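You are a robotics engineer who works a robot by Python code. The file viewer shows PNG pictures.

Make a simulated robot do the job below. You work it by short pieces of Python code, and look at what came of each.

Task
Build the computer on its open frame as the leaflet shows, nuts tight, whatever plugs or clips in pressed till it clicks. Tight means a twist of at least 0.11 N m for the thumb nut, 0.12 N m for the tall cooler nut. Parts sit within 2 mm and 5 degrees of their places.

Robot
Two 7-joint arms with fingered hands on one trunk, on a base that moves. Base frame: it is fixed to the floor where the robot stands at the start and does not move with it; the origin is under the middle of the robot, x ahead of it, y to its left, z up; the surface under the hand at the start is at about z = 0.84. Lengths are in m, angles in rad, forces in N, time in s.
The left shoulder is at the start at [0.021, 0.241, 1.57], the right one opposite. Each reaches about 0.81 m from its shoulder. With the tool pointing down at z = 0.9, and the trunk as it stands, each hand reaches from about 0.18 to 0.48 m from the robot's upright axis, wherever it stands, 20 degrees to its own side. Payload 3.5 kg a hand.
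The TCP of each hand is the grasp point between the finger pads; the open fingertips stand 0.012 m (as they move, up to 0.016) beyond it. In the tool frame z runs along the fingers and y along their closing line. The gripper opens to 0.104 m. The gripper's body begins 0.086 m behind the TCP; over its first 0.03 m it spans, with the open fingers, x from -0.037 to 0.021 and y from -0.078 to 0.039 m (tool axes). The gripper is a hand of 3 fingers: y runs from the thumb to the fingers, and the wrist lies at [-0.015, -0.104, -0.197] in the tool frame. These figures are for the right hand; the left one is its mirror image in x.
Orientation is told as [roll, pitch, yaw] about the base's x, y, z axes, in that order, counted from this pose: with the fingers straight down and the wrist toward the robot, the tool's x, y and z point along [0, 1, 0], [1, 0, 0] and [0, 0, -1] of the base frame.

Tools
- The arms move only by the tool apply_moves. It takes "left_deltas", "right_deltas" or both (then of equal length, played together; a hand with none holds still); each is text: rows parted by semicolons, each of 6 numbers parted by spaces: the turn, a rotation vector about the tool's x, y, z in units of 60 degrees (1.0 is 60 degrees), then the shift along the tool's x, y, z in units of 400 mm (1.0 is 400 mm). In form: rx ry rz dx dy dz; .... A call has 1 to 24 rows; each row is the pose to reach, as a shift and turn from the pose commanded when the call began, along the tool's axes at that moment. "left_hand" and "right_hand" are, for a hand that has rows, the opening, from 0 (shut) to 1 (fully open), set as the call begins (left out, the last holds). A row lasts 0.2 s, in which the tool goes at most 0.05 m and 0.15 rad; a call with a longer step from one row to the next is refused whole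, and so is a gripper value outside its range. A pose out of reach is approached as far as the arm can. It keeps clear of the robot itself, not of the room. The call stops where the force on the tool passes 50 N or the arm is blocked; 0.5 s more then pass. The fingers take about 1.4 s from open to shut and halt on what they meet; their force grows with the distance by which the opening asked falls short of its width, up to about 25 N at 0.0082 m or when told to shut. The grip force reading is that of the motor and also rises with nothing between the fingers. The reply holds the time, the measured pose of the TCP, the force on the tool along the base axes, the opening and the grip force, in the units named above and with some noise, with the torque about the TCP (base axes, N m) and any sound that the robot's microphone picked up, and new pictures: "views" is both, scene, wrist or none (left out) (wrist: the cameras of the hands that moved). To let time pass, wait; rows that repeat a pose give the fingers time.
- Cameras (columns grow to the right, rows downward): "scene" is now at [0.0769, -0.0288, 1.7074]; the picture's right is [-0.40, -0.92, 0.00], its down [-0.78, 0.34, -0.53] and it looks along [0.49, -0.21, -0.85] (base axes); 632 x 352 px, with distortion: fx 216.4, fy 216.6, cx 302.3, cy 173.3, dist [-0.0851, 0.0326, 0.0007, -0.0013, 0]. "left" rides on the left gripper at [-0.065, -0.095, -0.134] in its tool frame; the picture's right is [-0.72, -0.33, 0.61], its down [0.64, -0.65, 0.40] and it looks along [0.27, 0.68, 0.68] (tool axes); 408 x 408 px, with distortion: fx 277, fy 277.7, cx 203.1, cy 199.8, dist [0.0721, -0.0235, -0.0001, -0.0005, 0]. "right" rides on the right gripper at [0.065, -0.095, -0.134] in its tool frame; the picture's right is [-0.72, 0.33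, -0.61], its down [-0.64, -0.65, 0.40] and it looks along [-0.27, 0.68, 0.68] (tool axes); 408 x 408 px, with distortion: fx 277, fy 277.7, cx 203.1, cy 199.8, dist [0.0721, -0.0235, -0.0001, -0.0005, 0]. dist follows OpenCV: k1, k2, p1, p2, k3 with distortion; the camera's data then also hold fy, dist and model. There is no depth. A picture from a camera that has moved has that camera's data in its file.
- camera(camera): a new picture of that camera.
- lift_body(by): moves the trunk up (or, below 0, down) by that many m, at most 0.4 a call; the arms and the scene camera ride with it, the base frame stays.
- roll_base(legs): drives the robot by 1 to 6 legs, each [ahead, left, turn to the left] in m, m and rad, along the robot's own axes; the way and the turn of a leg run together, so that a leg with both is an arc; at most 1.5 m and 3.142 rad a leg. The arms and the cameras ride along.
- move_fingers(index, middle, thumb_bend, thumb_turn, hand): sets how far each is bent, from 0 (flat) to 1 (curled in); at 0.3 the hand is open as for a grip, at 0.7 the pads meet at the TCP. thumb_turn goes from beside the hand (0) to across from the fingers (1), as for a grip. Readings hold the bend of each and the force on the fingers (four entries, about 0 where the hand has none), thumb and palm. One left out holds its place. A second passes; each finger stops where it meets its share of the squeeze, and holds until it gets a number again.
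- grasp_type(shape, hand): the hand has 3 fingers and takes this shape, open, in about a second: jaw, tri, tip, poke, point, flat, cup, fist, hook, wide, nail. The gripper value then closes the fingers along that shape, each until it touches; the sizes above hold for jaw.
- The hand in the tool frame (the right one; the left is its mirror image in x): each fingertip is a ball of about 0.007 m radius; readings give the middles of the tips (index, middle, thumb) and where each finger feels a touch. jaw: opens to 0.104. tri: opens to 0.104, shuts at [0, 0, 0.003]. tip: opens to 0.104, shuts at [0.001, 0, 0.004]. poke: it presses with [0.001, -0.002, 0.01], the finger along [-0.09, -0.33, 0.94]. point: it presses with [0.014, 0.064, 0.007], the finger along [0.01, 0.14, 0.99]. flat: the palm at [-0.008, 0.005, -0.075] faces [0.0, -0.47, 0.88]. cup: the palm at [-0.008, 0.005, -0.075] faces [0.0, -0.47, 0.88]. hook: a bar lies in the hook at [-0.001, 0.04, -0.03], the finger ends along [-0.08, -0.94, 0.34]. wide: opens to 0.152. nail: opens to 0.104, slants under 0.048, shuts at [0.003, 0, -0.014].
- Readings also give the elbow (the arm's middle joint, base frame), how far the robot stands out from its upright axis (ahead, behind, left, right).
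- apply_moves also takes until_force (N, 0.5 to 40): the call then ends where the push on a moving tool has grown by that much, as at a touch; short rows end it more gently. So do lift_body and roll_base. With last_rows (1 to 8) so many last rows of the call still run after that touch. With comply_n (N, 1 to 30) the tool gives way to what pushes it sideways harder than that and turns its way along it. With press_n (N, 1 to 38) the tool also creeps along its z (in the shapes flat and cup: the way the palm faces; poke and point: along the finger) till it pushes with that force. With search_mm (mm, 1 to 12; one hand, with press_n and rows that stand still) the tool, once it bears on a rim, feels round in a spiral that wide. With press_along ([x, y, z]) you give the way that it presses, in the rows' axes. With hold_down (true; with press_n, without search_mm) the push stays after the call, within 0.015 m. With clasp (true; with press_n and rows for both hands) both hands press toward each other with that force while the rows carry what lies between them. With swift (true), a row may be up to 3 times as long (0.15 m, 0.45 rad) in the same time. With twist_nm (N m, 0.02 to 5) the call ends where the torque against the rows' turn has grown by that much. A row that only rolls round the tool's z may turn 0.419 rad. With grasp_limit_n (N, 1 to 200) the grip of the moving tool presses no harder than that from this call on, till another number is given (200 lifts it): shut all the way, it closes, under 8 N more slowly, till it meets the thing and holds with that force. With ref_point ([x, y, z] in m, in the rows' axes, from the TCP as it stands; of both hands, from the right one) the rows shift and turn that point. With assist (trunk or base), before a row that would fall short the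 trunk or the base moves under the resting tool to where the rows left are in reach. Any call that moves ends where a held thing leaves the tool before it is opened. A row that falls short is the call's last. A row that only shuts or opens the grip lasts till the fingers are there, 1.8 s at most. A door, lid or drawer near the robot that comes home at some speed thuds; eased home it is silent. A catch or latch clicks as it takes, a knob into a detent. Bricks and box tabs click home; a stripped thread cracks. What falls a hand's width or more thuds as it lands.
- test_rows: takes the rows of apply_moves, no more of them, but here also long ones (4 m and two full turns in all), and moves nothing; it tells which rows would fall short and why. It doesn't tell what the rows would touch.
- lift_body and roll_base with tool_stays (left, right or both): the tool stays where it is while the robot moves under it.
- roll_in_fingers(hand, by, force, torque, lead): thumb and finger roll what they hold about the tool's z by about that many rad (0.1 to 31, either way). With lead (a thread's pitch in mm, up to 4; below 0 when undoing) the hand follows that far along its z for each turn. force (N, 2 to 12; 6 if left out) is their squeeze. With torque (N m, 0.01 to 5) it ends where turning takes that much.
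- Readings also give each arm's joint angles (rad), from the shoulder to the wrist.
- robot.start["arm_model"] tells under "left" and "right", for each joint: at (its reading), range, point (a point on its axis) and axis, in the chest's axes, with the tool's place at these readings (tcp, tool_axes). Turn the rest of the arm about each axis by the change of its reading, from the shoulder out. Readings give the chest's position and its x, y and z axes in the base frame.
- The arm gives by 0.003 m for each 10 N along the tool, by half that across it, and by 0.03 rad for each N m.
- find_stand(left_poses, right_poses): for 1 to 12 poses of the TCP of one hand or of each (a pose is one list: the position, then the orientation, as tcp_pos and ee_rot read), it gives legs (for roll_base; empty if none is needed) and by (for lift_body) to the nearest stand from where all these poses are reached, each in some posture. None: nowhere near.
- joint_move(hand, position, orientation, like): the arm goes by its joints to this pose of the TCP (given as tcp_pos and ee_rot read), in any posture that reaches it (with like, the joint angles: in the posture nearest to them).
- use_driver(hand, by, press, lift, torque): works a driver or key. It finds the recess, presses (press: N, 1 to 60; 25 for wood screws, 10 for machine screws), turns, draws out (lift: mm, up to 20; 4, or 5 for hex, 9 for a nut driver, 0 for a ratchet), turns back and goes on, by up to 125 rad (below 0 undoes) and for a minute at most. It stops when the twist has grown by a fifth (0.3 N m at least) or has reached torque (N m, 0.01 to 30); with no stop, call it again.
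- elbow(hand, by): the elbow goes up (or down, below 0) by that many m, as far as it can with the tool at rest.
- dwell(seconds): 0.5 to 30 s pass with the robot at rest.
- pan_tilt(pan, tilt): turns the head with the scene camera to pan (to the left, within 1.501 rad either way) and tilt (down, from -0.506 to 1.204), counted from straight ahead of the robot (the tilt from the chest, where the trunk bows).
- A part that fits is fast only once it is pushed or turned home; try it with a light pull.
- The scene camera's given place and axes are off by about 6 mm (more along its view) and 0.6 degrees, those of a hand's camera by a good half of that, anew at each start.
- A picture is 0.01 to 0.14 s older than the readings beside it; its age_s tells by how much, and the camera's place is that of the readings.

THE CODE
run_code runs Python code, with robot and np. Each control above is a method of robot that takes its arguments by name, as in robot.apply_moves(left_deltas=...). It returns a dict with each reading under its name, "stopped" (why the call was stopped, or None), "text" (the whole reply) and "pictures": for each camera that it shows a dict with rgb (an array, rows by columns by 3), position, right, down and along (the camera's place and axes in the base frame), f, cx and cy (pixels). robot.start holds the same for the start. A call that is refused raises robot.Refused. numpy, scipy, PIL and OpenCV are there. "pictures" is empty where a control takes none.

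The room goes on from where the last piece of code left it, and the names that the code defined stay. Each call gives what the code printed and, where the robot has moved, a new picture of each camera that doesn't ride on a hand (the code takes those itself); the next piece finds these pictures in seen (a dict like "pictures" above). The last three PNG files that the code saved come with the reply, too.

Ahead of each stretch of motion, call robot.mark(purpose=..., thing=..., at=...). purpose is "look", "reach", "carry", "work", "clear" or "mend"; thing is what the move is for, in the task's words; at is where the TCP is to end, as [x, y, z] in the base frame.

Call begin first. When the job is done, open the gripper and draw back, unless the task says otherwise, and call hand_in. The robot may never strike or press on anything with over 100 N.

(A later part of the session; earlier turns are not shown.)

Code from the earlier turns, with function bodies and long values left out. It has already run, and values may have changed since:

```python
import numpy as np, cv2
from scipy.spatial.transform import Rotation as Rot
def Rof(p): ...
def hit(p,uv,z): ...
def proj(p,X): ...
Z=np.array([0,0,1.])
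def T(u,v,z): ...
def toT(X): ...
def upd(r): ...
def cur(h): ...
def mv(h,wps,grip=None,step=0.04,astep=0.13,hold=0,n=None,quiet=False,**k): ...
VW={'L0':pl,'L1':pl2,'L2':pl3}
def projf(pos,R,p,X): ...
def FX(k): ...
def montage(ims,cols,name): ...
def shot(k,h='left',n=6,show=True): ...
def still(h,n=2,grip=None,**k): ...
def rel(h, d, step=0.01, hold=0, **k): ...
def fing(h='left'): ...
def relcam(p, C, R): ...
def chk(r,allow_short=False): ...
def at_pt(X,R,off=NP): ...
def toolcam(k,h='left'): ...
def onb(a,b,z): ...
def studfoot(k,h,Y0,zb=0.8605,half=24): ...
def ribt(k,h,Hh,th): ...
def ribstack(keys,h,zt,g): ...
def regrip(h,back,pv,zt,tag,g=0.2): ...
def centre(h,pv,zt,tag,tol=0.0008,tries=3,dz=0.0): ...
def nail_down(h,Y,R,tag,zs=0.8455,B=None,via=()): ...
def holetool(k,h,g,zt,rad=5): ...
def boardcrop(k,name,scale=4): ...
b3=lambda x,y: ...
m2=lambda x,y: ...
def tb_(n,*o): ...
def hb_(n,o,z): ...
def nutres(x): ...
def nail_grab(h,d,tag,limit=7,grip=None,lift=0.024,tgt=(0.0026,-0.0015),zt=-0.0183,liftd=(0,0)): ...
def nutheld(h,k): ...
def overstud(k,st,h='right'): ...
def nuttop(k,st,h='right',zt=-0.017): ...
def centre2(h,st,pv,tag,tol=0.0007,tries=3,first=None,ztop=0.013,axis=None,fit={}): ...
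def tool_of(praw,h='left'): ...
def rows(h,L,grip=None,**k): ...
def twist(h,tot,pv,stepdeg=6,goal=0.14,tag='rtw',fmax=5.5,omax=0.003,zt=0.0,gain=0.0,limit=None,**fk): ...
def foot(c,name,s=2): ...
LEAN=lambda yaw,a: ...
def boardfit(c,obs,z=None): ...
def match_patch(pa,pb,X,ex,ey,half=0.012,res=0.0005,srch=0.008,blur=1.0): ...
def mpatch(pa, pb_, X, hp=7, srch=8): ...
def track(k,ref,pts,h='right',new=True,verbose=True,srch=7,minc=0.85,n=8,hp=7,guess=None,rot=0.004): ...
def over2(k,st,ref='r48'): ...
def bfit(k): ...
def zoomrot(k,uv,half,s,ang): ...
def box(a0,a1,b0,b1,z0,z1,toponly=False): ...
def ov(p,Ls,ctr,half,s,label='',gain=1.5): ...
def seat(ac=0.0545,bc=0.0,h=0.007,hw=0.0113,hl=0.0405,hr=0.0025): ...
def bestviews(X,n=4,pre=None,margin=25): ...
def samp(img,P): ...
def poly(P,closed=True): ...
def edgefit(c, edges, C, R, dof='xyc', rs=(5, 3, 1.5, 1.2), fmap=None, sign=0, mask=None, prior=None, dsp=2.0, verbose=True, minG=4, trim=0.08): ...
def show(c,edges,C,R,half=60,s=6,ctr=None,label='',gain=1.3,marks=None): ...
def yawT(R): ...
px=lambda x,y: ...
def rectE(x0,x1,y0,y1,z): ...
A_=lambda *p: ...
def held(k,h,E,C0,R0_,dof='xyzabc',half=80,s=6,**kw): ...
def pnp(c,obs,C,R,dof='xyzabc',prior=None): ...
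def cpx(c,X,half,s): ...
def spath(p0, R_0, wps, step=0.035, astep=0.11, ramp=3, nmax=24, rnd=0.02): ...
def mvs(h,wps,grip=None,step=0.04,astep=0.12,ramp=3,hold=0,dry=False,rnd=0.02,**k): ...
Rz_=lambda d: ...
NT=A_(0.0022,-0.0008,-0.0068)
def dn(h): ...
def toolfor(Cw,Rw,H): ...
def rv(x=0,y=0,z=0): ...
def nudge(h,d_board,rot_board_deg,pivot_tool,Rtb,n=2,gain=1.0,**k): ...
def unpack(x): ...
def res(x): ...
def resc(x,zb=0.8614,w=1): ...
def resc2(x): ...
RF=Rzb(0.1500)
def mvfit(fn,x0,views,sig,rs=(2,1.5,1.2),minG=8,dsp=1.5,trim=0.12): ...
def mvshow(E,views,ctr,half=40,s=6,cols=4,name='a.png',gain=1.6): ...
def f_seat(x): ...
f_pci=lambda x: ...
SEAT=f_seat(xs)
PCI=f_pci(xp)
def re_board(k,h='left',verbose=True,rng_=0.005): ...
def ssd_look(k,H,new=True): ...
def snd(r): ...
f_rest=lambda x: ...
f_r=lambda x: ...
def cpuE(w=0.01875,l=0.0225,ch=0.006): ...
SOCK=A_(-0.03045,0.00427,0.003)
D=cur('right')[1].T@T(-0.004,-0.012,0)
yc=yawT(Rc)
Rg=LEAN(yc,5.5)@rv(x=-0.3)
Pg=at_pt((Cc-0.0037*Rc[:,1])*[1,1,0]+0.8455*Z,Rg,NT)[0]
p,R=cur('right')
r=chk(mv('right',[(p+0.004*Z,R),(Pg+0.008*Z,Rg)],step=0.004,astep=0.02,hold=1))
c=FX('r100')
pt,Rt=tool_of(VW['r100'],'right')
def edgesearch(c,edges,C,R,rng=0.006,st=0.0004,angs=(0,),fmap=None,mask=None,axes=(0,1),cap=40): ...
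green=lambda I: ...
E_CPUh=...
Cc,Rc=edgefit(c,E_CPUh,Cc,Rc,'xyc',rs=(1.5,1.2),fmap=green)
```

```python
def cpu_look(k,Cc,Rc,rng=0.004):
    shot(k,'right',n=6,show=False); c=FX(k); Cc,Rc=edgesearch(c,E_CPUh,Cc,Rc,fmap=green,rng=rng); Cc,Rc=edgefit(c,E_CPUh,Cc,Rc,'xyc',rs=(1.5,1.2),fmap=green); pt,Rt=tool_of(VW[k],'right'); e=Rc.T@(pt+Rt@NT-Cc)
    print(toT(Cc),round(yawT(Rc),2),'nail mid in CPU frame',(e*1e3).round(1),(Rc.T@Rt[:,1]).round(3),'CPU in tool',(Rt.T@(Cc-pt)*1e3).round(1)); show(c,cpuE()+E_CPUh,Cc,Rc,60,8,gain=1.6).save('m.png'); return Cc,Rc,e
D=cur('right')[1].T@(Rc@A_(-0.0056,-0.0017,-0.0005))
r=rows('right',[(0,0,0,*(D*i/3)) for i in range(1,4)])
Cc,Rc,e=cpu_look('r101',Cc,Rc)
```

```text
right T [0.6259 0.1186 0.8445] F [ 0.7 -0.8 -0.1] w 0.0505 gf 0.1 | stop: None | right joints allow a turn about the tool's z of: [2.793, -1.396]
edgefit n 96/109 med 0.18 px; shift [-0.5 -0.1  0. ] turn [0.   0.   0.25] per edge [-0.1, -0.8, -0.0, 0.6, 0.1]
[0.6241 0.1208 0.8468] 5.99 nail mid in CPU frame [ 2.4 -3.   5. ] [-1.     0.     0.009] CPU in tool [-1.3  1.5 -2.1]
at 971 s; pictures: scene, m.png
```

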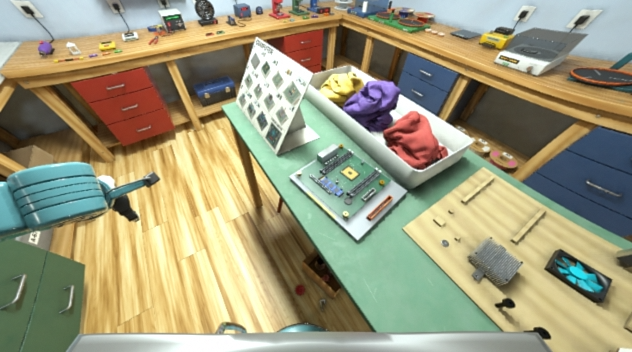

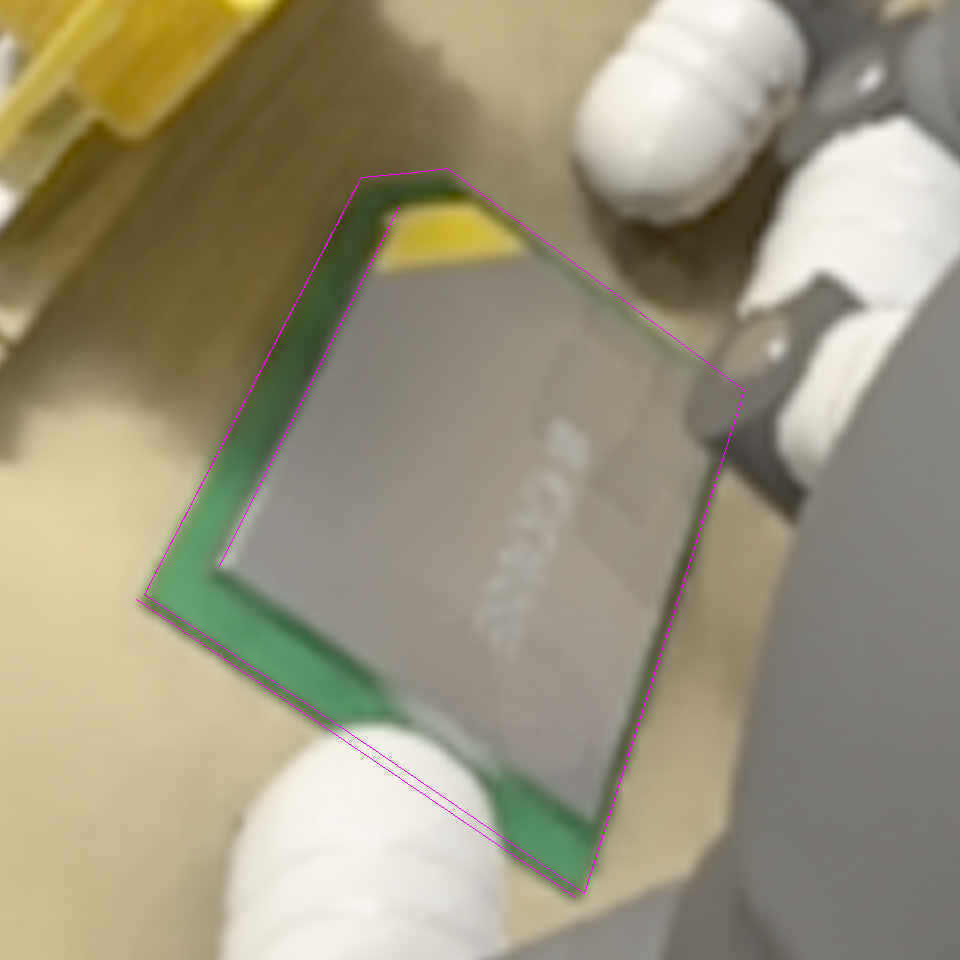

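```python
D=cur('right')[1].T@(Rc@A_(-0.0015,0,-0.004))
r=rows('right',[(0,0,0,*(D/2)),(0,0,0,*D)]+[(0,0,0,*D)]*4,press_n=8,press_along=dn('right')); fing('right'); print(r.get('right_touch'))
r=still('right',5,grip=0.44,grasp_limit_n=10,press_n=6,press_along=dn('right')); fing('right'); print(r.get('right_touch'))
Cc,Rc,e=cpu_look('r102',Cc,Rc,0.003)
```

```text
right T [0.6254 0.1191 0.8423] F [ 3.5 -0.6 10.2] w 0.0499 gf 0.0 | stop: None | right joints allow a turn about the tool's z of: [2.793, -1.396]
  tips [[-0.0006, 0.0313, -0.0118], [-0.0095, -0.0043, -0.0466], [0.001, -0.0328, -0.013]] forces [0.1, 0.0, 0.0, 0.1, 9.4, 0.0] torque [ 0.04 -0.23 -0.04]
[None, None, [-0.0034, -0.0293, -0.0051]]
right T [0.6242 0.12   0.8406] F [ 0.5 -0.   0.8] w 0.0473 gf 0.1 | stop: stopped in row 3 (right hand): the held thing left the tool; the commanded pose is now the measured one | right joints allow a turn about the tool's z of: [2.793, -1.396] / stopped in row 3 (right hand): the held thing left the tool; the commanded pose is now the measured one
  tips [[0.0016, 0.0302, -0.0142], [-0.0095, -0.0043, -0.0466], [0.0009, -0.0307, -0.0147]] forces [0.1, 0.0, 0.0, 0.0, 0.1, 0.1] torque [-0.01  0.02  0.03]
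None
edgefit n 95/109 med 0.24 px; shift [-0.6 -0.2  0. ] turn [0.   0.   0.18] per edge [-0.1, -0.8, -0.0, 0.4, 0.3]
[0.6206 0.1196 0.8468] 6.16 nail mid in CPU frame [ 3.9 -2.4  1.8] [-1.     0.003  0.009] CPU in tool [-0.3  3.1 -5.2]
at 974 s; pictures: scene, m.png
```

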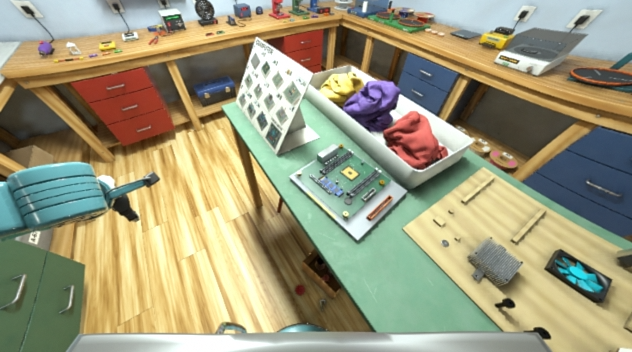

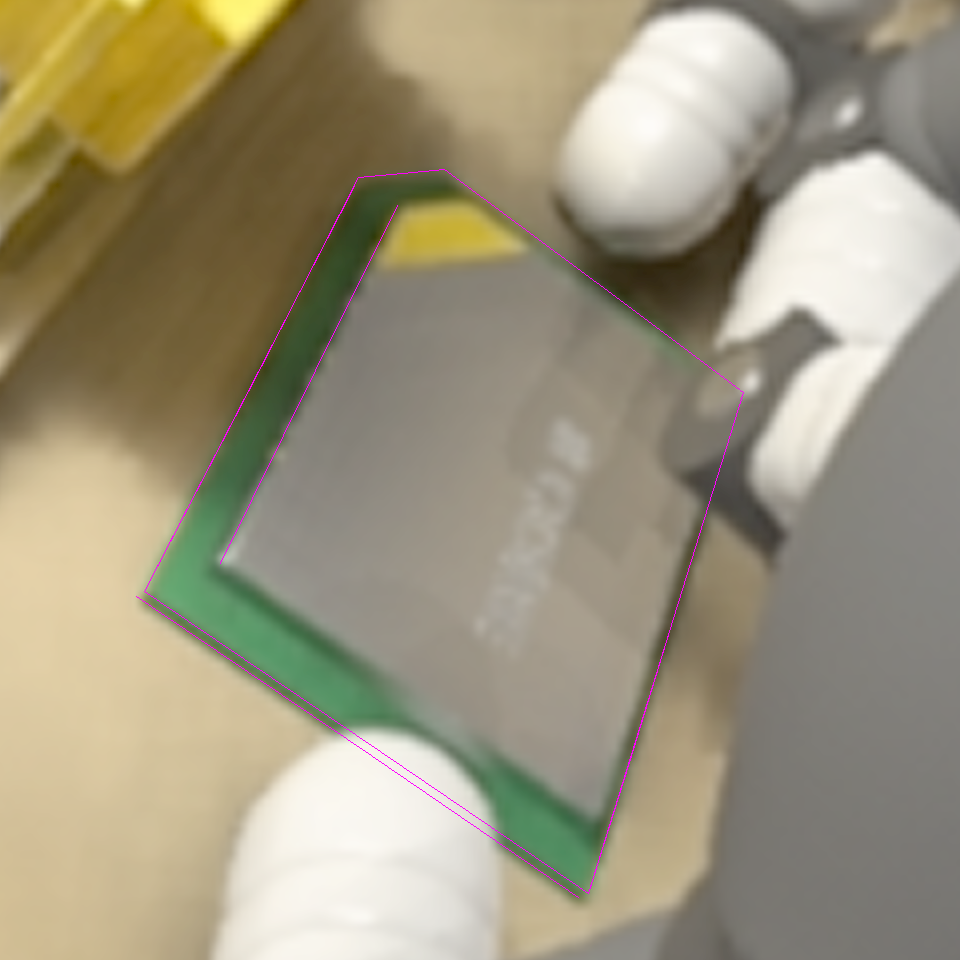

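```python
D=cur('right')[1].T@(Rc@A_(-0.0034,-0.001,0))
r=rows('right',[(0,0,0,*(D/2)),(0,0,0,*D)])
r=still('right',5,press_n=3,press_along=dn('right')); fing('right'); print(r.get('right_touch'))
Cc,Rc,e=cpu_look('r103',Cc,Rc,0.003)
```

```text
right T [0.6209 0.1175 0.8403] F [1.3 0.  2.2] w 0.0446 gf 0.1 | stop: None | right joints allow a turn about the tool's z of: [2.793, -1.396]
right T [0.6205 0.1176 0.8403] F [-0.5  0.9  2.6] w 0.046 gf 0.1 | stop: None | right joints allow a turn about the tool's z of: [2.793, -1.396]
  tips [[0.0013, 0.0304, -0.014], [-0.0095, -0.0043, -0.0466], [0.0006, -0.0312, -0.0148]] forces [0.0, 0.0, 0.0, 0.1, 3.0, 0.1] torque [ 0.05 -0.07  0.  ]
[None, None, [-0.0032, -0.0248, -0.0059]]
edgefit n 95/112 med 0.18 px; shift [-0.5  0.2  0. ] turn [ 0.   0.  -0.2] per edge [-0.1, -0.8, -0.0, 0.7, 0.0]
[0.6198 0.1203 0.8468] 5.96 nail mid in CPU frame [ 0.1 -2.3  0.6] [-1.    -0.002  0.008] CPU in tool [-0.2 -0.7 -6.4]
at 976 s; pictures: scene, m.png
```

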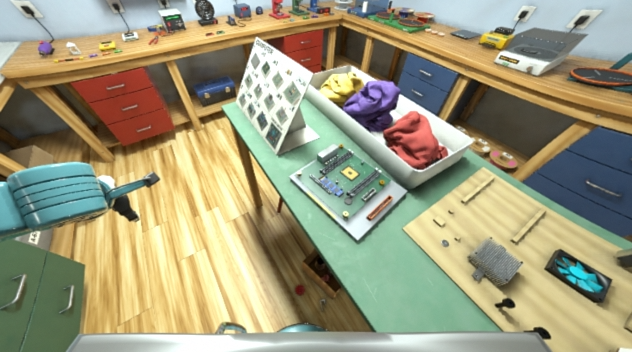

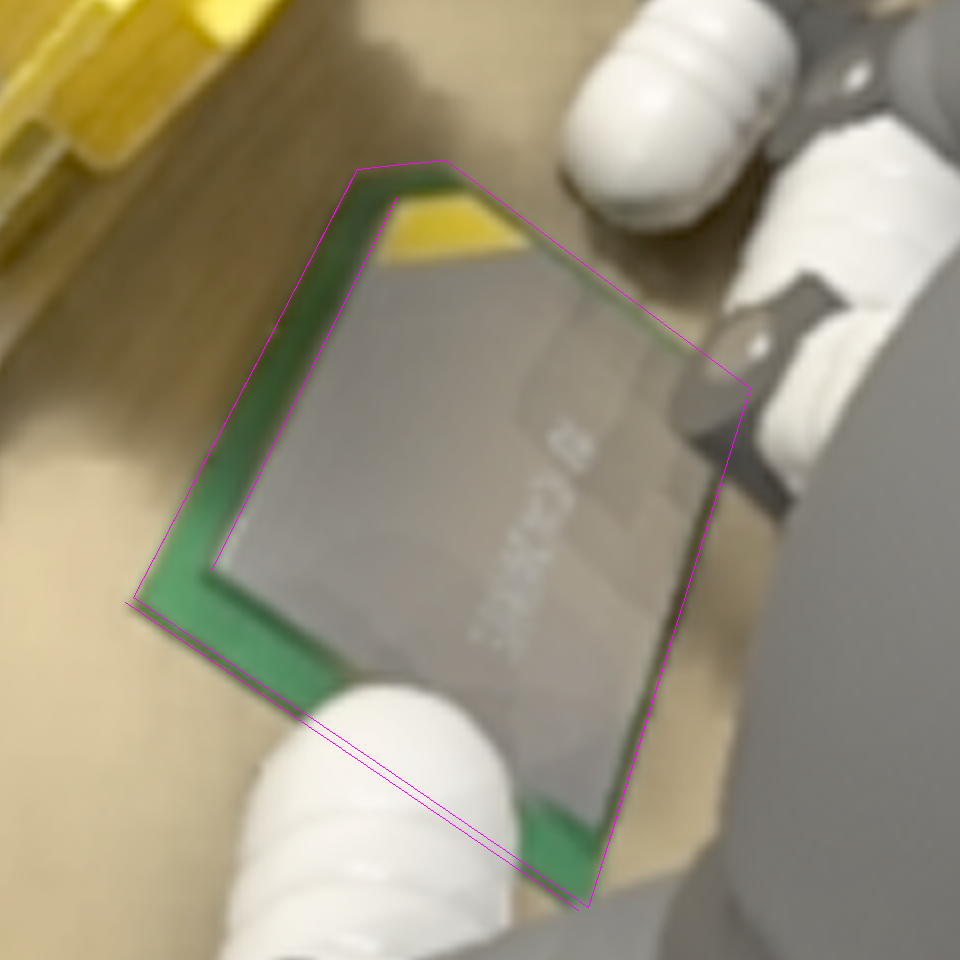

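```python
r=rows('right',[(0.7*i,0,0,0.0006*i,0,0) for i in range(1,4)]+[(2.1,0,0,0.0018,0,0)]*3,press_n=3,press_along=dn('right'),ref_point=[-0.003,-0.0248,-0.006]); fing('right'); print(r.get('right_touch'))
Cc,Rc,e=cpu_look('r104',Cc,Rc,0.003)
```

```text
right T [0.6206 0.1168 0.84  ] F [-1.   1.1  3.6] w 0.0441 gf 0.1 | stop: None | right joints allow a turn about the tool's z of: [2.618, -1.222]
  tips [[0.0013, 0.0304, -0.014], [-0.0095, -0.0043, -0.0466], [0.001, -0.0302, -0.0152]] forces [3.1, 0.0, 0.0, 0.0, 0.0, 0.0] torque [-0.04  0.08 -0.06]
[[0.0051, 0.0257, -0.0071], None, None]
edgefit n 95/114 med 0.17 px; shift [-0.2 -0.1  0. ] turn [0.   0.   0.36] per edge [-0.1, -0.9, 0.0, 0.6, 0.0]
[0.6198 0.1199 0.8468] 6.32 nail mid in CPU frame [-0.2 -3.1  0.3] [-1.     0.007 -0.024] CPU in tool [-0.9 -1.  -6.7]
at 977 s; pictures: scene, m.png
```

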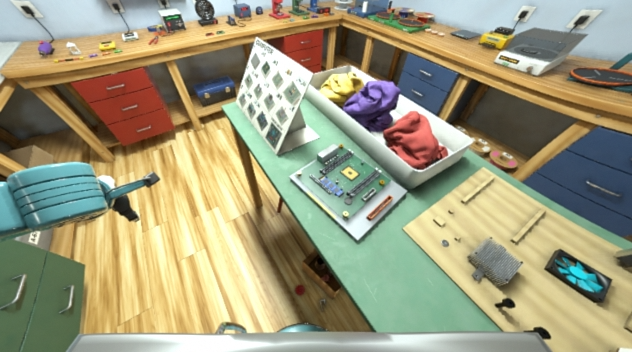

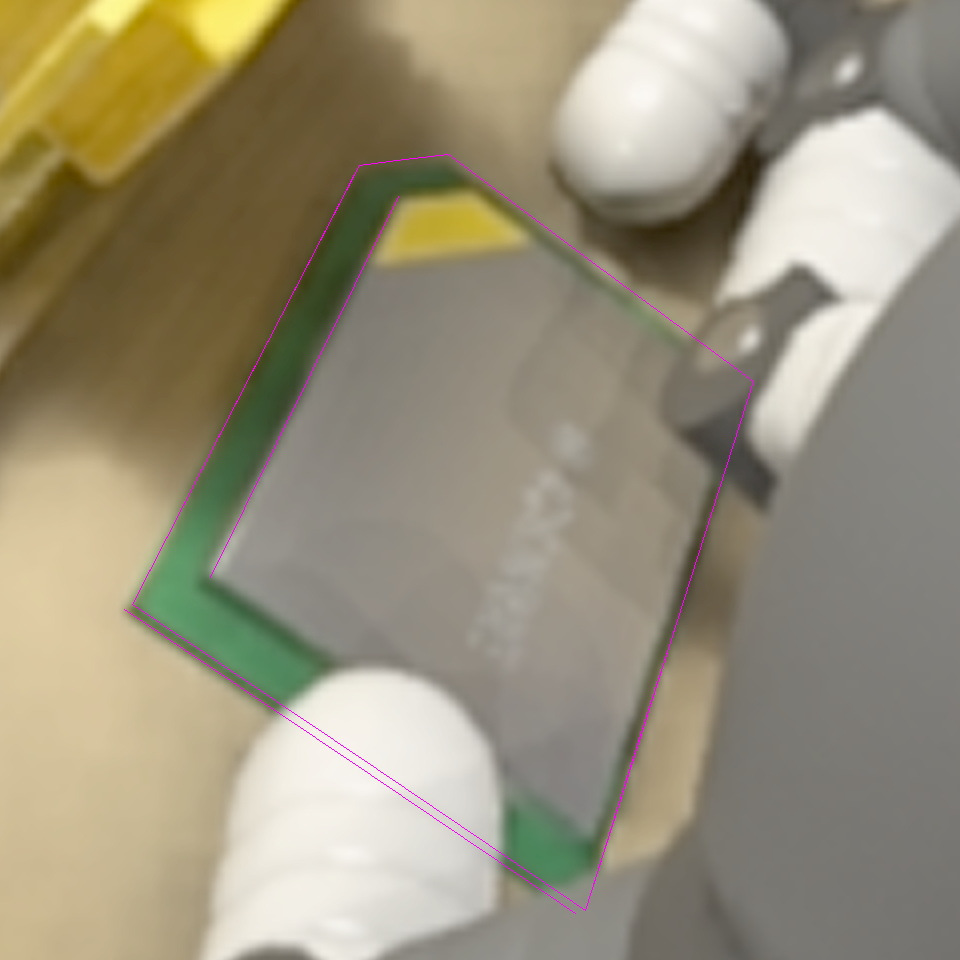

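```python
r=rows('right',[(-0.3*i,0,0,0.0007*i,0,0) for i in range(1,3)]+[(-0.6,0,0,0.0014,0,0)]*2,press_n=4,press_along=dn('right'),ref_point=[0.0,0.0,-0.0065]); fing('right'); print(r.get('right_touch'))
r=still('right',6,grip=0.3,grasp_limit_n=4,press_n=4,press_along=dn('right')); fing('right'); print(r.get('right_touch'))
Cc,Rc,e=cpu_look('r105',Cc,Rc,0.003)
```

```text
right T [0.6218 0.1166 0.8396] F [0.2 1.6 3.7] w 0.0447 gf 0.0 | stop: None | right joints allow a turn about the tool's z of: [2.618, -1.396]
  tips [[0.0013, 0.0304, -0.014], [-0.0095, -0.0043, -0.0466], [0.0016, -0.031, -0.0151]] forces [3.1, 0.0, 0.0, 0.0, 0.2, 0.1] torque [-0.01  0.05 -0.02]
[[0.0034, 0.0268, -0.0059], None, None]
right T [0.6203 0.1163 0.8386] F [-1.5 -0.5  5.5] w 0.0411 gf 4.1 | stop: None | right joints allow a turn about the tool's z of: [2.618, -1.396]
  tips [[0.0013, 0.027, -0.0133], [-0.0087, -0.0043, -0.054], [0.0004, -0.0282, -0.0149]] forces [6.9, 0.0, 0.0, 0.0, 3.5, 0.0] torque [-0.03  0.06  0.  ]
[[0.0013, 0.023, -0.0081], None, [-0.0027, -0.0225, -0.0069]]
edgefit n 90/110 med 0.32 px; shift [ 0.  -0.1  0. ] turn [ 0.    0.   -0.22] per edge [-0.3, -0.7, -0.0, 0.3, -0.6]
[0.6184 0.1195 0.8468] 6.1 nail mid in CPU frame [ 2.5 -5.1  0.9] [-1.    -0.002 -0.012] CPU in tool [-3.   1.7 -6.4]
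at 980 s; pictures: scene, m.png
```

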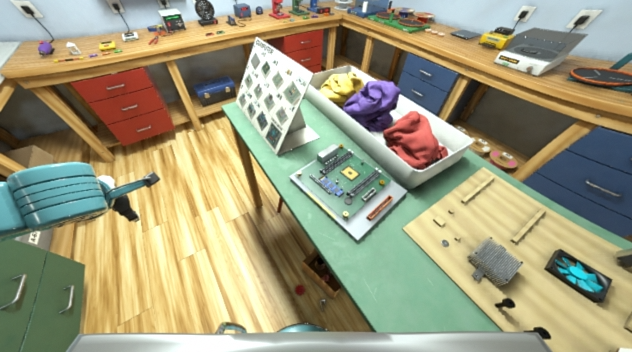

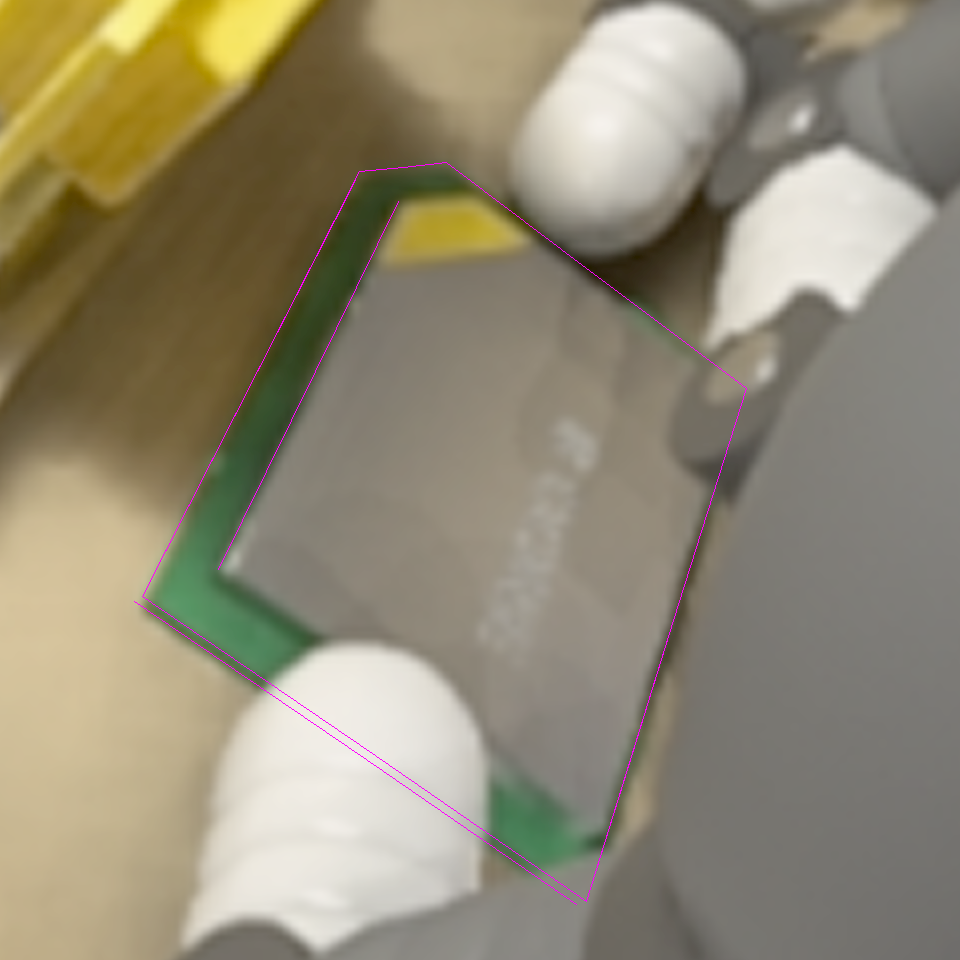

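```python
r=rel('right',(0,0,0.008),step=0.008,hold=1,grasp_limit_n=3,grip=0.3); fing('right'); print(r.get('right_touch'),r['time'])
shot('r106','right',n=6,show=False)
r=upd(robot.dwell(seconds=0.8)); fing('right'); print(r.get('right_touch'),r['time'],r['right_gripper_width'])
shot('r107','right',n=6,show=False)
pt,Rt=tool_of(VW['r105'],'right'); HC=(A_(-0.0021,0.0003,-0.0082),Rt.T@Rc)
montage([show(toolcam(k,'right'),cpuE()+E_CPUh,*HC,54,6,gain=1.6,label=k) for k in ('r105','r106','r107')],3,'m.png')
```

```text
right T [0.6199 0.1146 0.845 ] F [-0.6  0.5 -1.3] w 0.04 gf 2.5 | stop: None | right joints allow a turn about the tool's z of: [2.618, -1.396]
  tips [[0.0013, 0.027, -0.0133], [-0.0087, -0.0043, -0.054], [0.0004, -0.0282, -0.0149]] forces [2.6, 0.0, 0.0, 0.0, 2.7, 0.0] torque [ 0.    0.   -0.02]
[[-0.0023, 0.0229, -0.0076], None, [-0.0018, -0.0222, -0.007]] 980.8
  tips [[0.0013, 0.027, -0.0133], [-0.0084, -0.0037, -0.0534], [0.0004, -0.0282, -0.0149]] forces [2.7, 0.0, 0.1, 0.0, 2.6, 0.1] torque [-0.03 -0.    0.  ]
[[-0.0038, 0.0228, -0.0075], None, [-0.0023, -0.0215, -0.0069]] 981.6 0.04
at 982 s; pictures: scene, m.png
```

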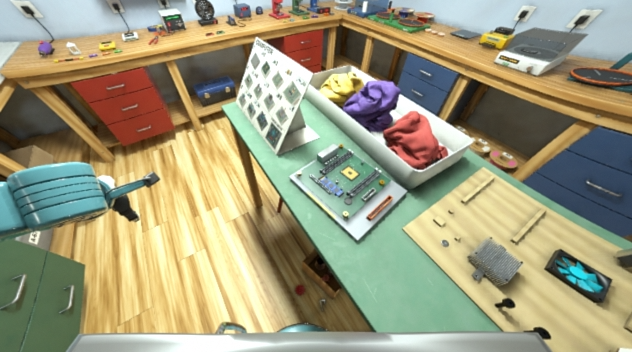

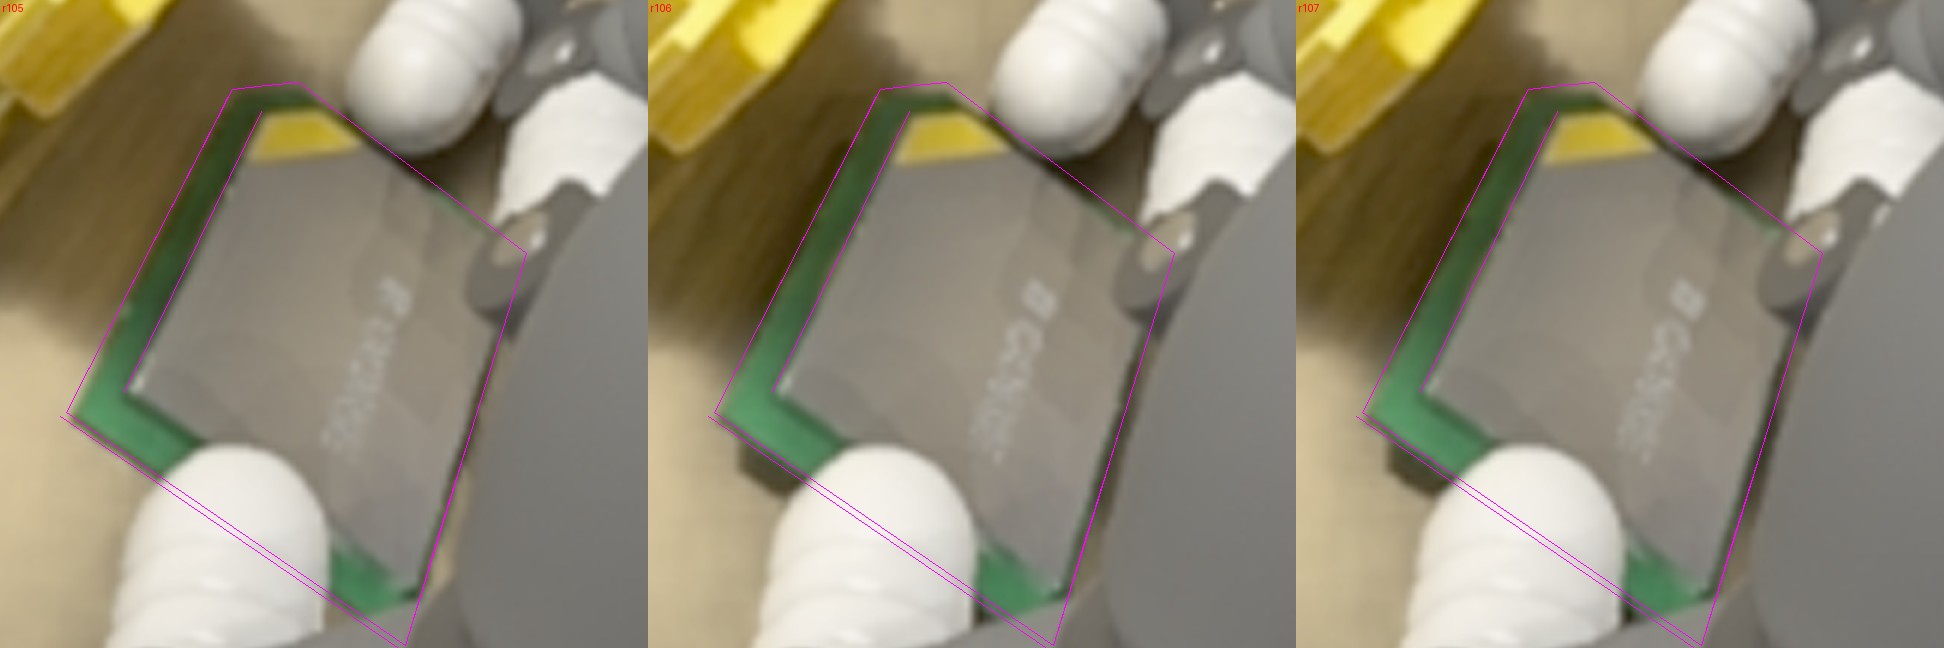

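```python
R_CP=rv(z=90)
Ph,Rh=toolfor(onb(*SOCK[:2],0.013),RF@R_CP,HC); print(toT(Ph))
p,R=cur('right'); ang=np.degrees(Rot.from_matrix(Rh@R.T).as_rotvec()); print(ang)
wps=[(p+0.06*Z,R),(T(0.68,-0.09,0.905),Rz_(25)@R),(T(0.79,-0.31,0.905),Rz_(62)@R),(Ph+0.03*Z,Rh),(Ph,Rh)]
robot.mark(purpose='carry',thing='CPU',at=list(Ph-0.006*Z))
ok=mvs('right',wps,step=0.03,ramp=4,dry=True)
if ok:
    r=chk(mvs('right',wps[:2],step=0.022,ramp=4,rnd=0.015)); fing('right'); print(r.get('right_touch'),r['time'])
    r=chk(mvs('right',wps[2:],step=0.028,ramp=4,rnd=0.015)); fing('right'); print(r.get('right_touch'),r['time'])
    shot('r108','right',n=8); pb,tb,Rtb,o=re_board('r108','right')
```

```text
[ 0.8648 -0.5408  0.8665]
[-0.1766  0.2958 92.549 ]
rows 24 max step 0.039 0.098 every row is in reach
right T [ 0.6801 -0.0892  0.9072] F [0.7 0.4 0.4] w 0.04 gf 3.7 | stop: None | right joints allow a turn about the tool's z of: [2.269, -6.283]
   err mm [0.1 0.8 2.2] deg 0.33
  tips [[0.0013, 0.027, -0.0133], [-0.0084, -0.0037, -0.0534], [0.0004, -0.0282, -0.0149]] forces [2.7, 0.0, 0.1, 0.0, 2.6, 0.0] torque [-0.03  0.01  0.03]
[[-0.0032, 0.0232, -0.0067], None, [-0.0019, -0.0219, -0.0074]] 985.2
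right T [ 0.8668 -0.5415  0.8668] F [-0.1  0.8 -0.3] w 0.04 gf 2.7 | stop: None | right joints allow a turn about the tool's z of: [2.269, -0.698]
   err mm [ 2.  -0.7  0.3] deg 0.31
  tips [[0.0013, 0.027, -0.0133], [-0.0084, -0.0037, -0.0534], [0.0004, -0.0282, -0.0149]] forces [2.6, 0.0, 0.0, 0.1, 2.6, 0.0] torque [ 0.    0.02 -0.02]
[[-0.0033, 0.0226, -0.0086], None, [-0.0025, -0.0214, -0.0068]] 989.9
board: shift [ 2.7 -0.6  0.4] turn [ 0.06 -0.16 -0.03] n 11/33 rms 0.23
at 990 s; pictures: scene, l.png
```

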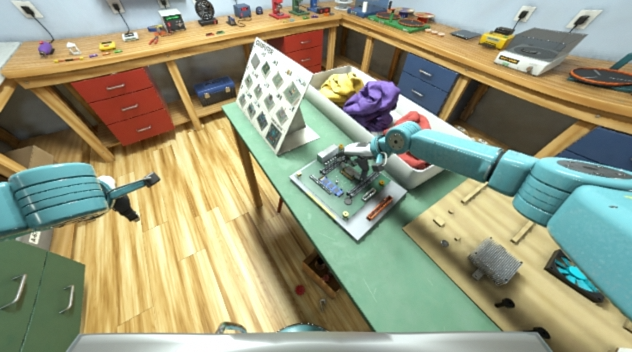

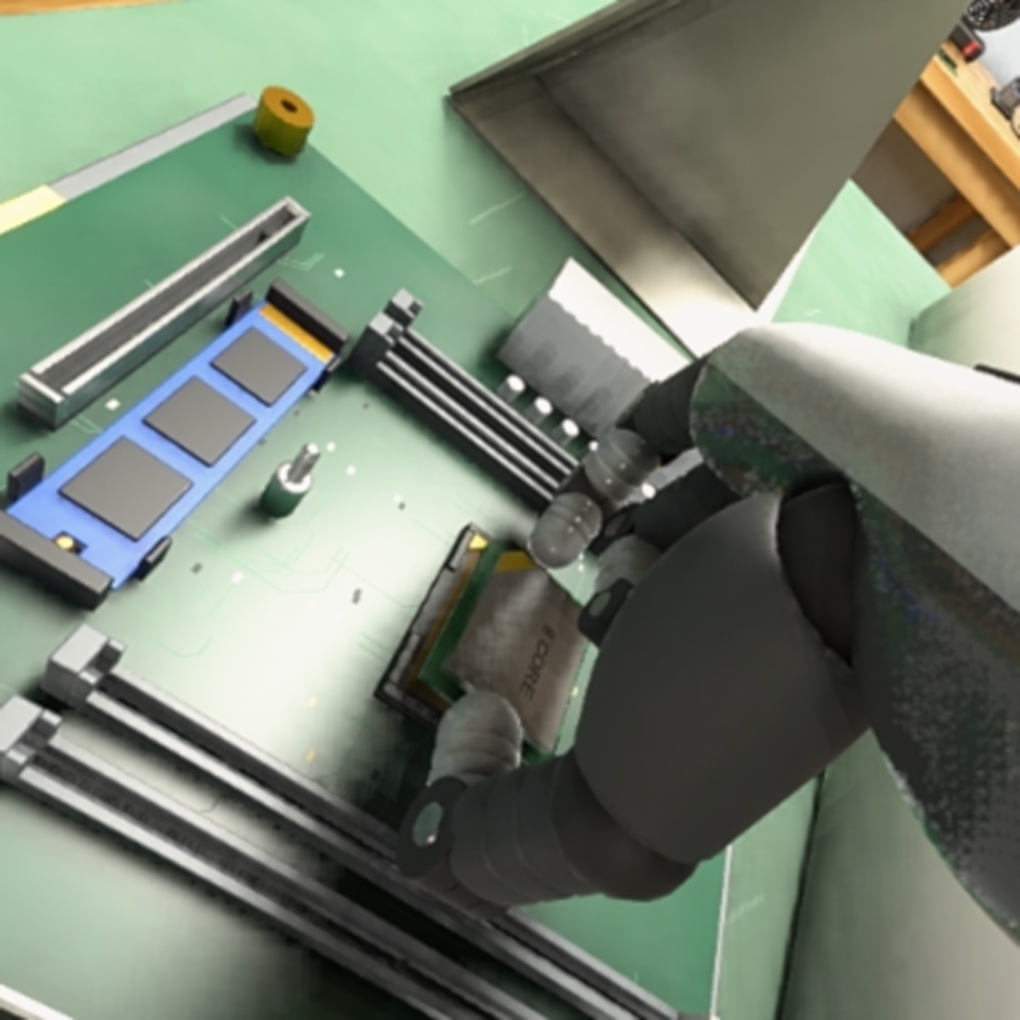

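```python
E_SOCK=rectE(SOCK[0]-.0212,SOCK[0]+.0212,SOCK[1]-.025,SOCK[1]+.025,.0052)+rectE(SOCK[0]-.0192,SOCK[0]+.0192,SOCK[1]-.023,SOCK[1]+.023,.0052)
montage([show(toolcam(k,'right'),cpuE()+E_CPUh,*HC,60,8,gain=2.0,label=k) for k in ('r107','r108')],2,'a.png')
show(pb,E_SOCK+SEAT+PCI,np.zeros(3),np.eye(3),110,6,ctr=(0.01,0,0),gain=1.6).save('m.png')
```

```text
at 990 s; pictures: a.png, m.png
```

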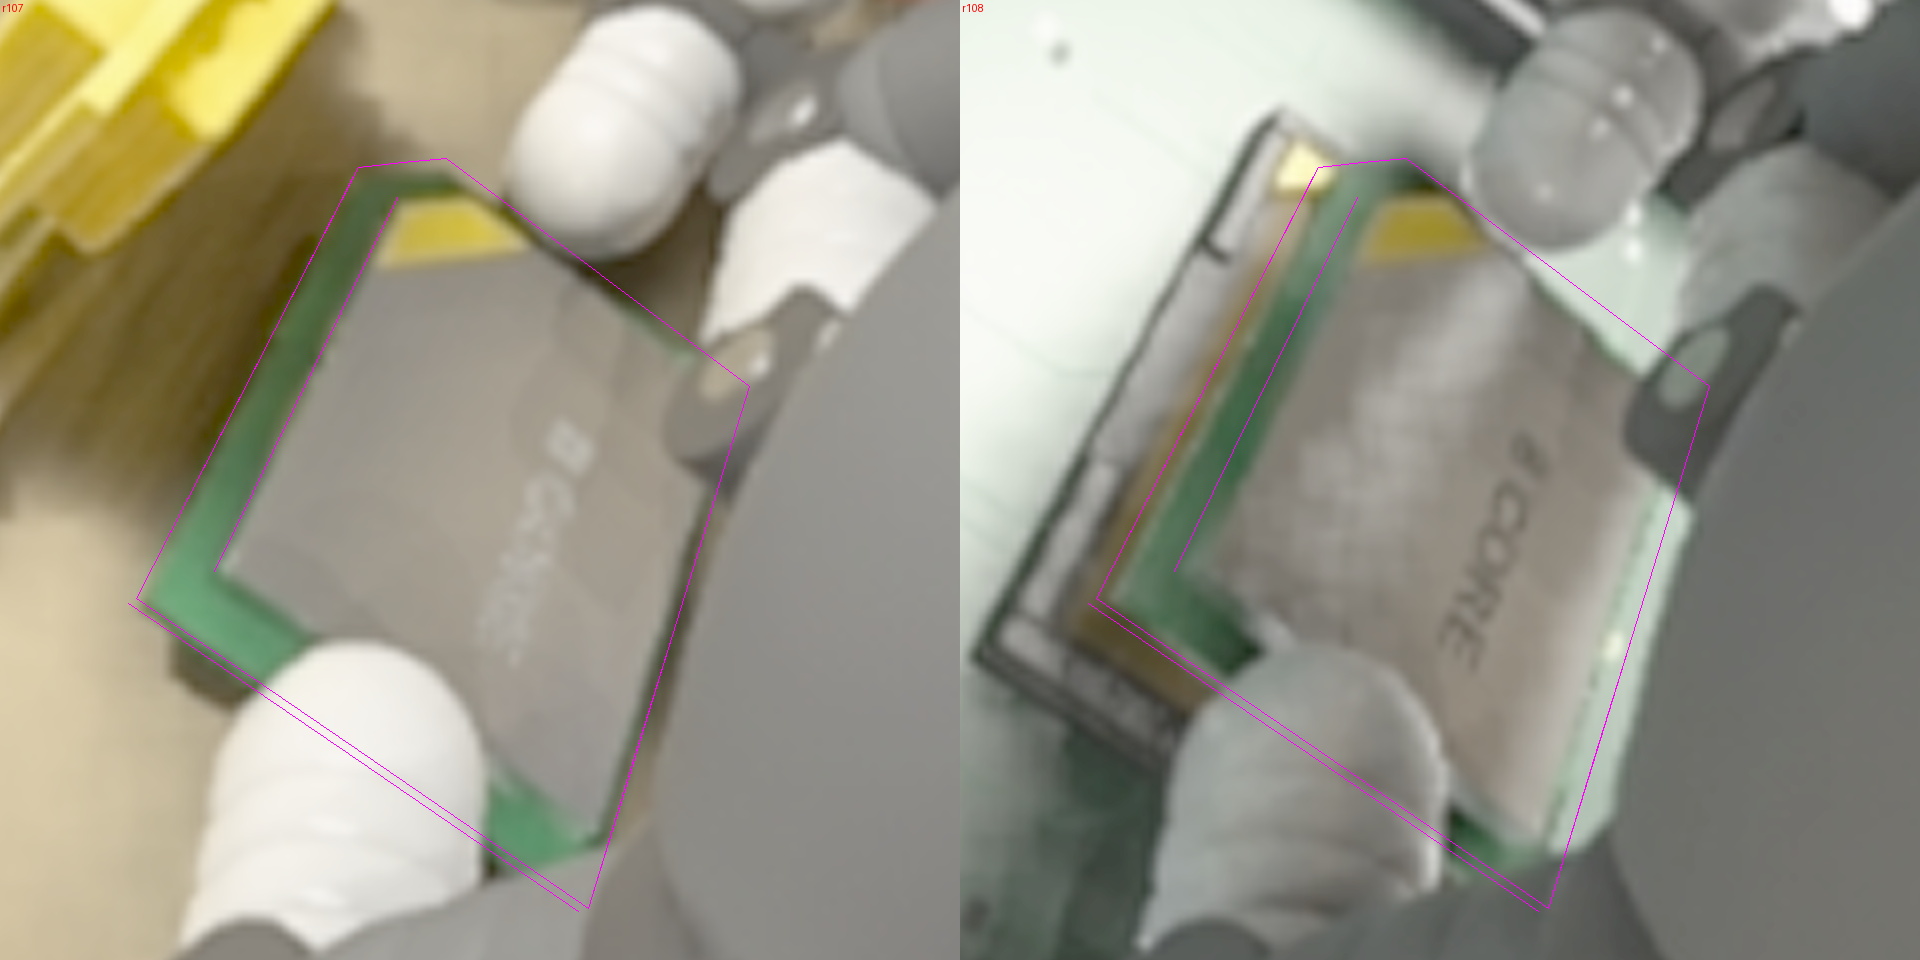

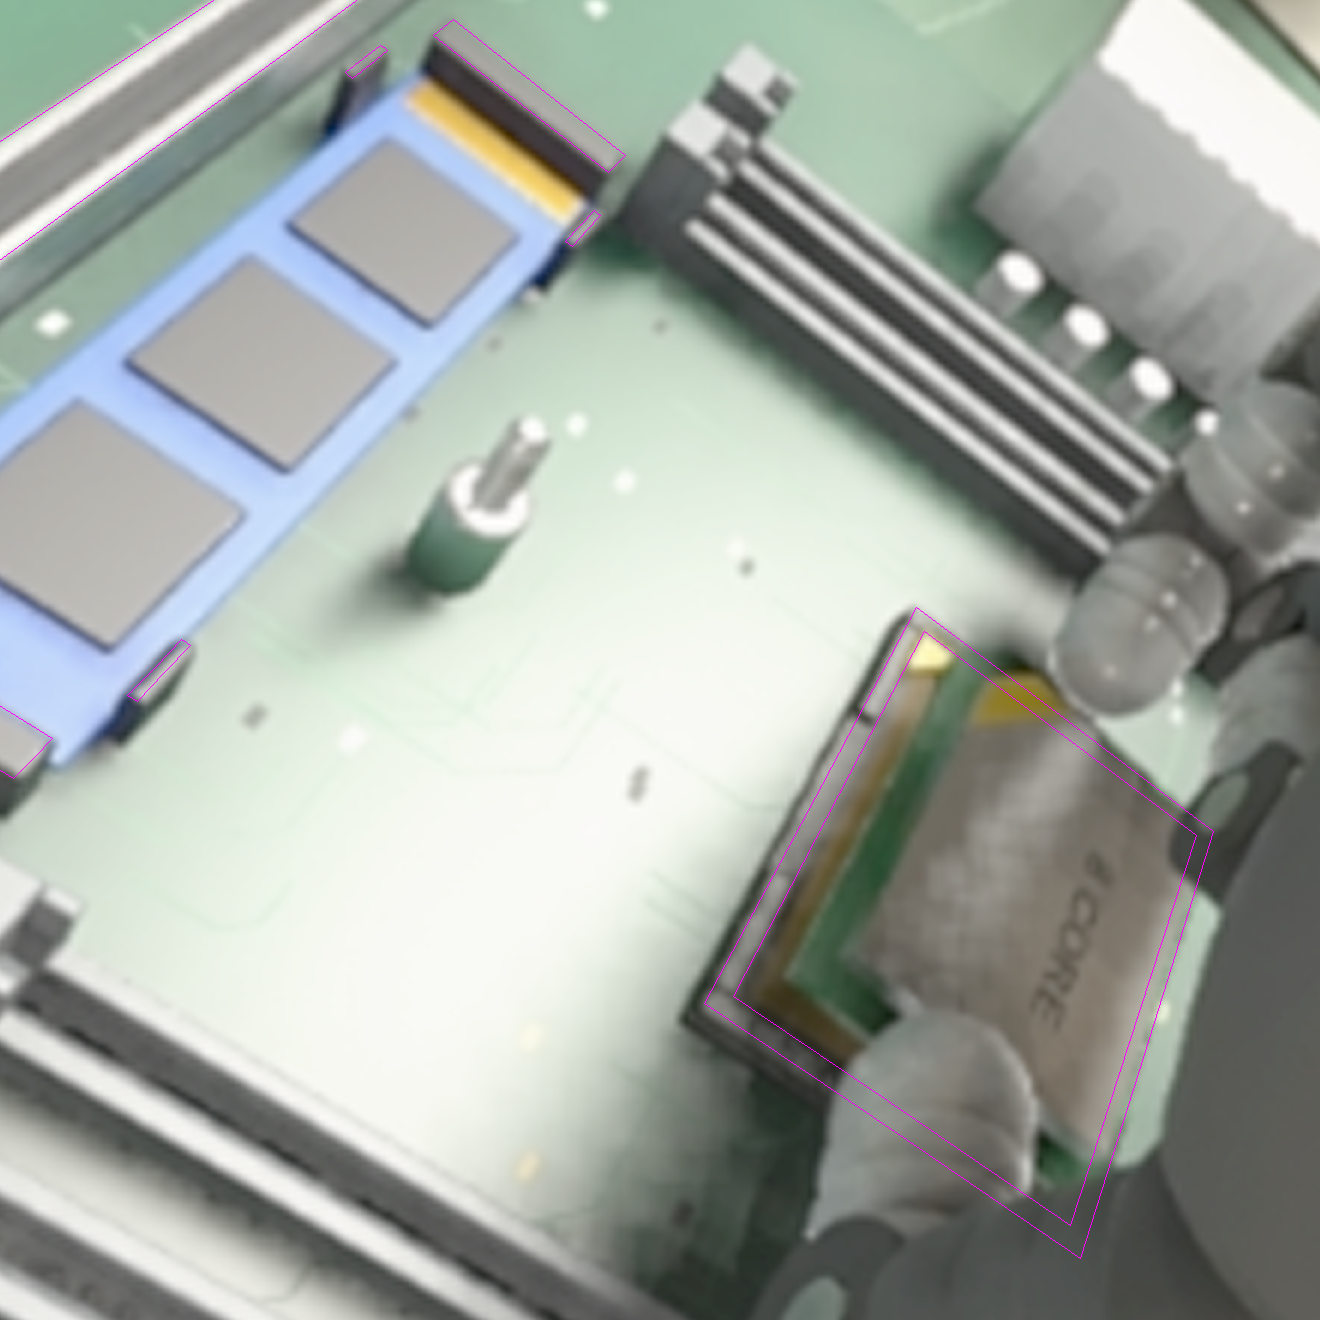

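```python
pc7=toolcam('r107','right'); pc8=toolcam('r108','right')
P7=cpx(pc7,HC[0],60,8); P8=cpx(pc8,HC[0],60,8)
obs7=[((.0225,-.01875,-.0006),P7(140,602)),((-.0165,-.01875,0),P7(364,178)),((-.0225,-.01275,0),P7(450,172)),((.0195,-.0158,.003),P7(222,568)),((.0195,.0158,.003),P7(596,830))]
HC7=pnp(pc7,obs7,*HC,'xyzabc',prior=[0.0005,0.002,0.0007,0.03,0.01,0.02]); print((HC7[0]*1e3).round(1),np.degrees(Rot.from_matrix(HC[1].T@HC7[1]).as_rotvec()).round(1))
rc=relcam(pc7,*HC7); bp=lambda uv,z:hit(rc,np.array([uv]),z)
pts=[(bp(P7(378,267),.003),P8(1358-960,263)),(bp(P7(400,203),.003),P8(1380-960,200)),(bp(P7(462,195),.003),P8(1437-960,195)),(bp(P7(528,248),.003),P8(1492-960,250)),(bp(P7(222,568),.003),P8(1203-960,560)),(bp(P7(596,830),.003),P8(1533-960,838)),(bp(P7(140,602),-.0006),P8(1110-960,592)),(bp(P7(568,435),.003),P8(1528-960,455))]
print([(p[0]*1e3).round(1).tolist() for p in pts])
HC8=pnp(pc8,pts,*HC7,'xyza',prior=[0.0005,0.002,0.001,1]); print((HC8[0]*1e3).round(1),np.degrees(Rot.from_matrix(HC7[1].T@HC8[1]).as_rotvec()).round(1))
Cb=tb+Rtb@HC8[0]; Rb=Rtb@HC8[1]; print('board',(Cb*1e3).round(1),Rb.T.round(3).tolist(),'target',SOCK*1e3,[((Cb+Rb@A_(0,y,-.0013))*1e3).round(1) for y in (-.01875,.01875)])
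show(pc8,cpuE()+rectE(-.0195,.0195,-.0158,.0158,.003),*HC8,60,8,gain=2.0).save('m.png')
```

```text
pnp res [-0.2  0.  -0.  -0.6  0.2 -1.  -0.3  0.5  0.3  0.8]
[-2.7  0.5 -8. ] [ 0.5 -0.3 -0.4]
[[-7.8, -15.3, 3.0], [-13.8, -16.0, 3.0], [-18.0, -11.9, 3.0], [-17.7, -5.3, 3.0], [19.2, -15.8, 3.0], [19.2, 15.5, 3.0], [22.4, -18.7, -0.6], [-5.7, 3.4, 3.0]]
pnp res [-0.2 -0.  -0.1 -0.3 -0.1 -0.2  0.3  0.1 -0.1  0.7  0.2  0.5  0.8  0.2 -0.5 -1.4]
[-2.7  0.4 -7.5] [-8.6  0.  -0. ]
board [-31.2   4.5  11.6] [[0.009, 1.0, 0.0], [-0.991, 0.009, -0.135], [-0.135, 0.001, 0.991]] target [-30.45   4.27   3.  ] [array([-12.4,   4.4,  12.9]), array([-49.6,   4.7,   7.8])]
at 990 s; pictures: m.png
```

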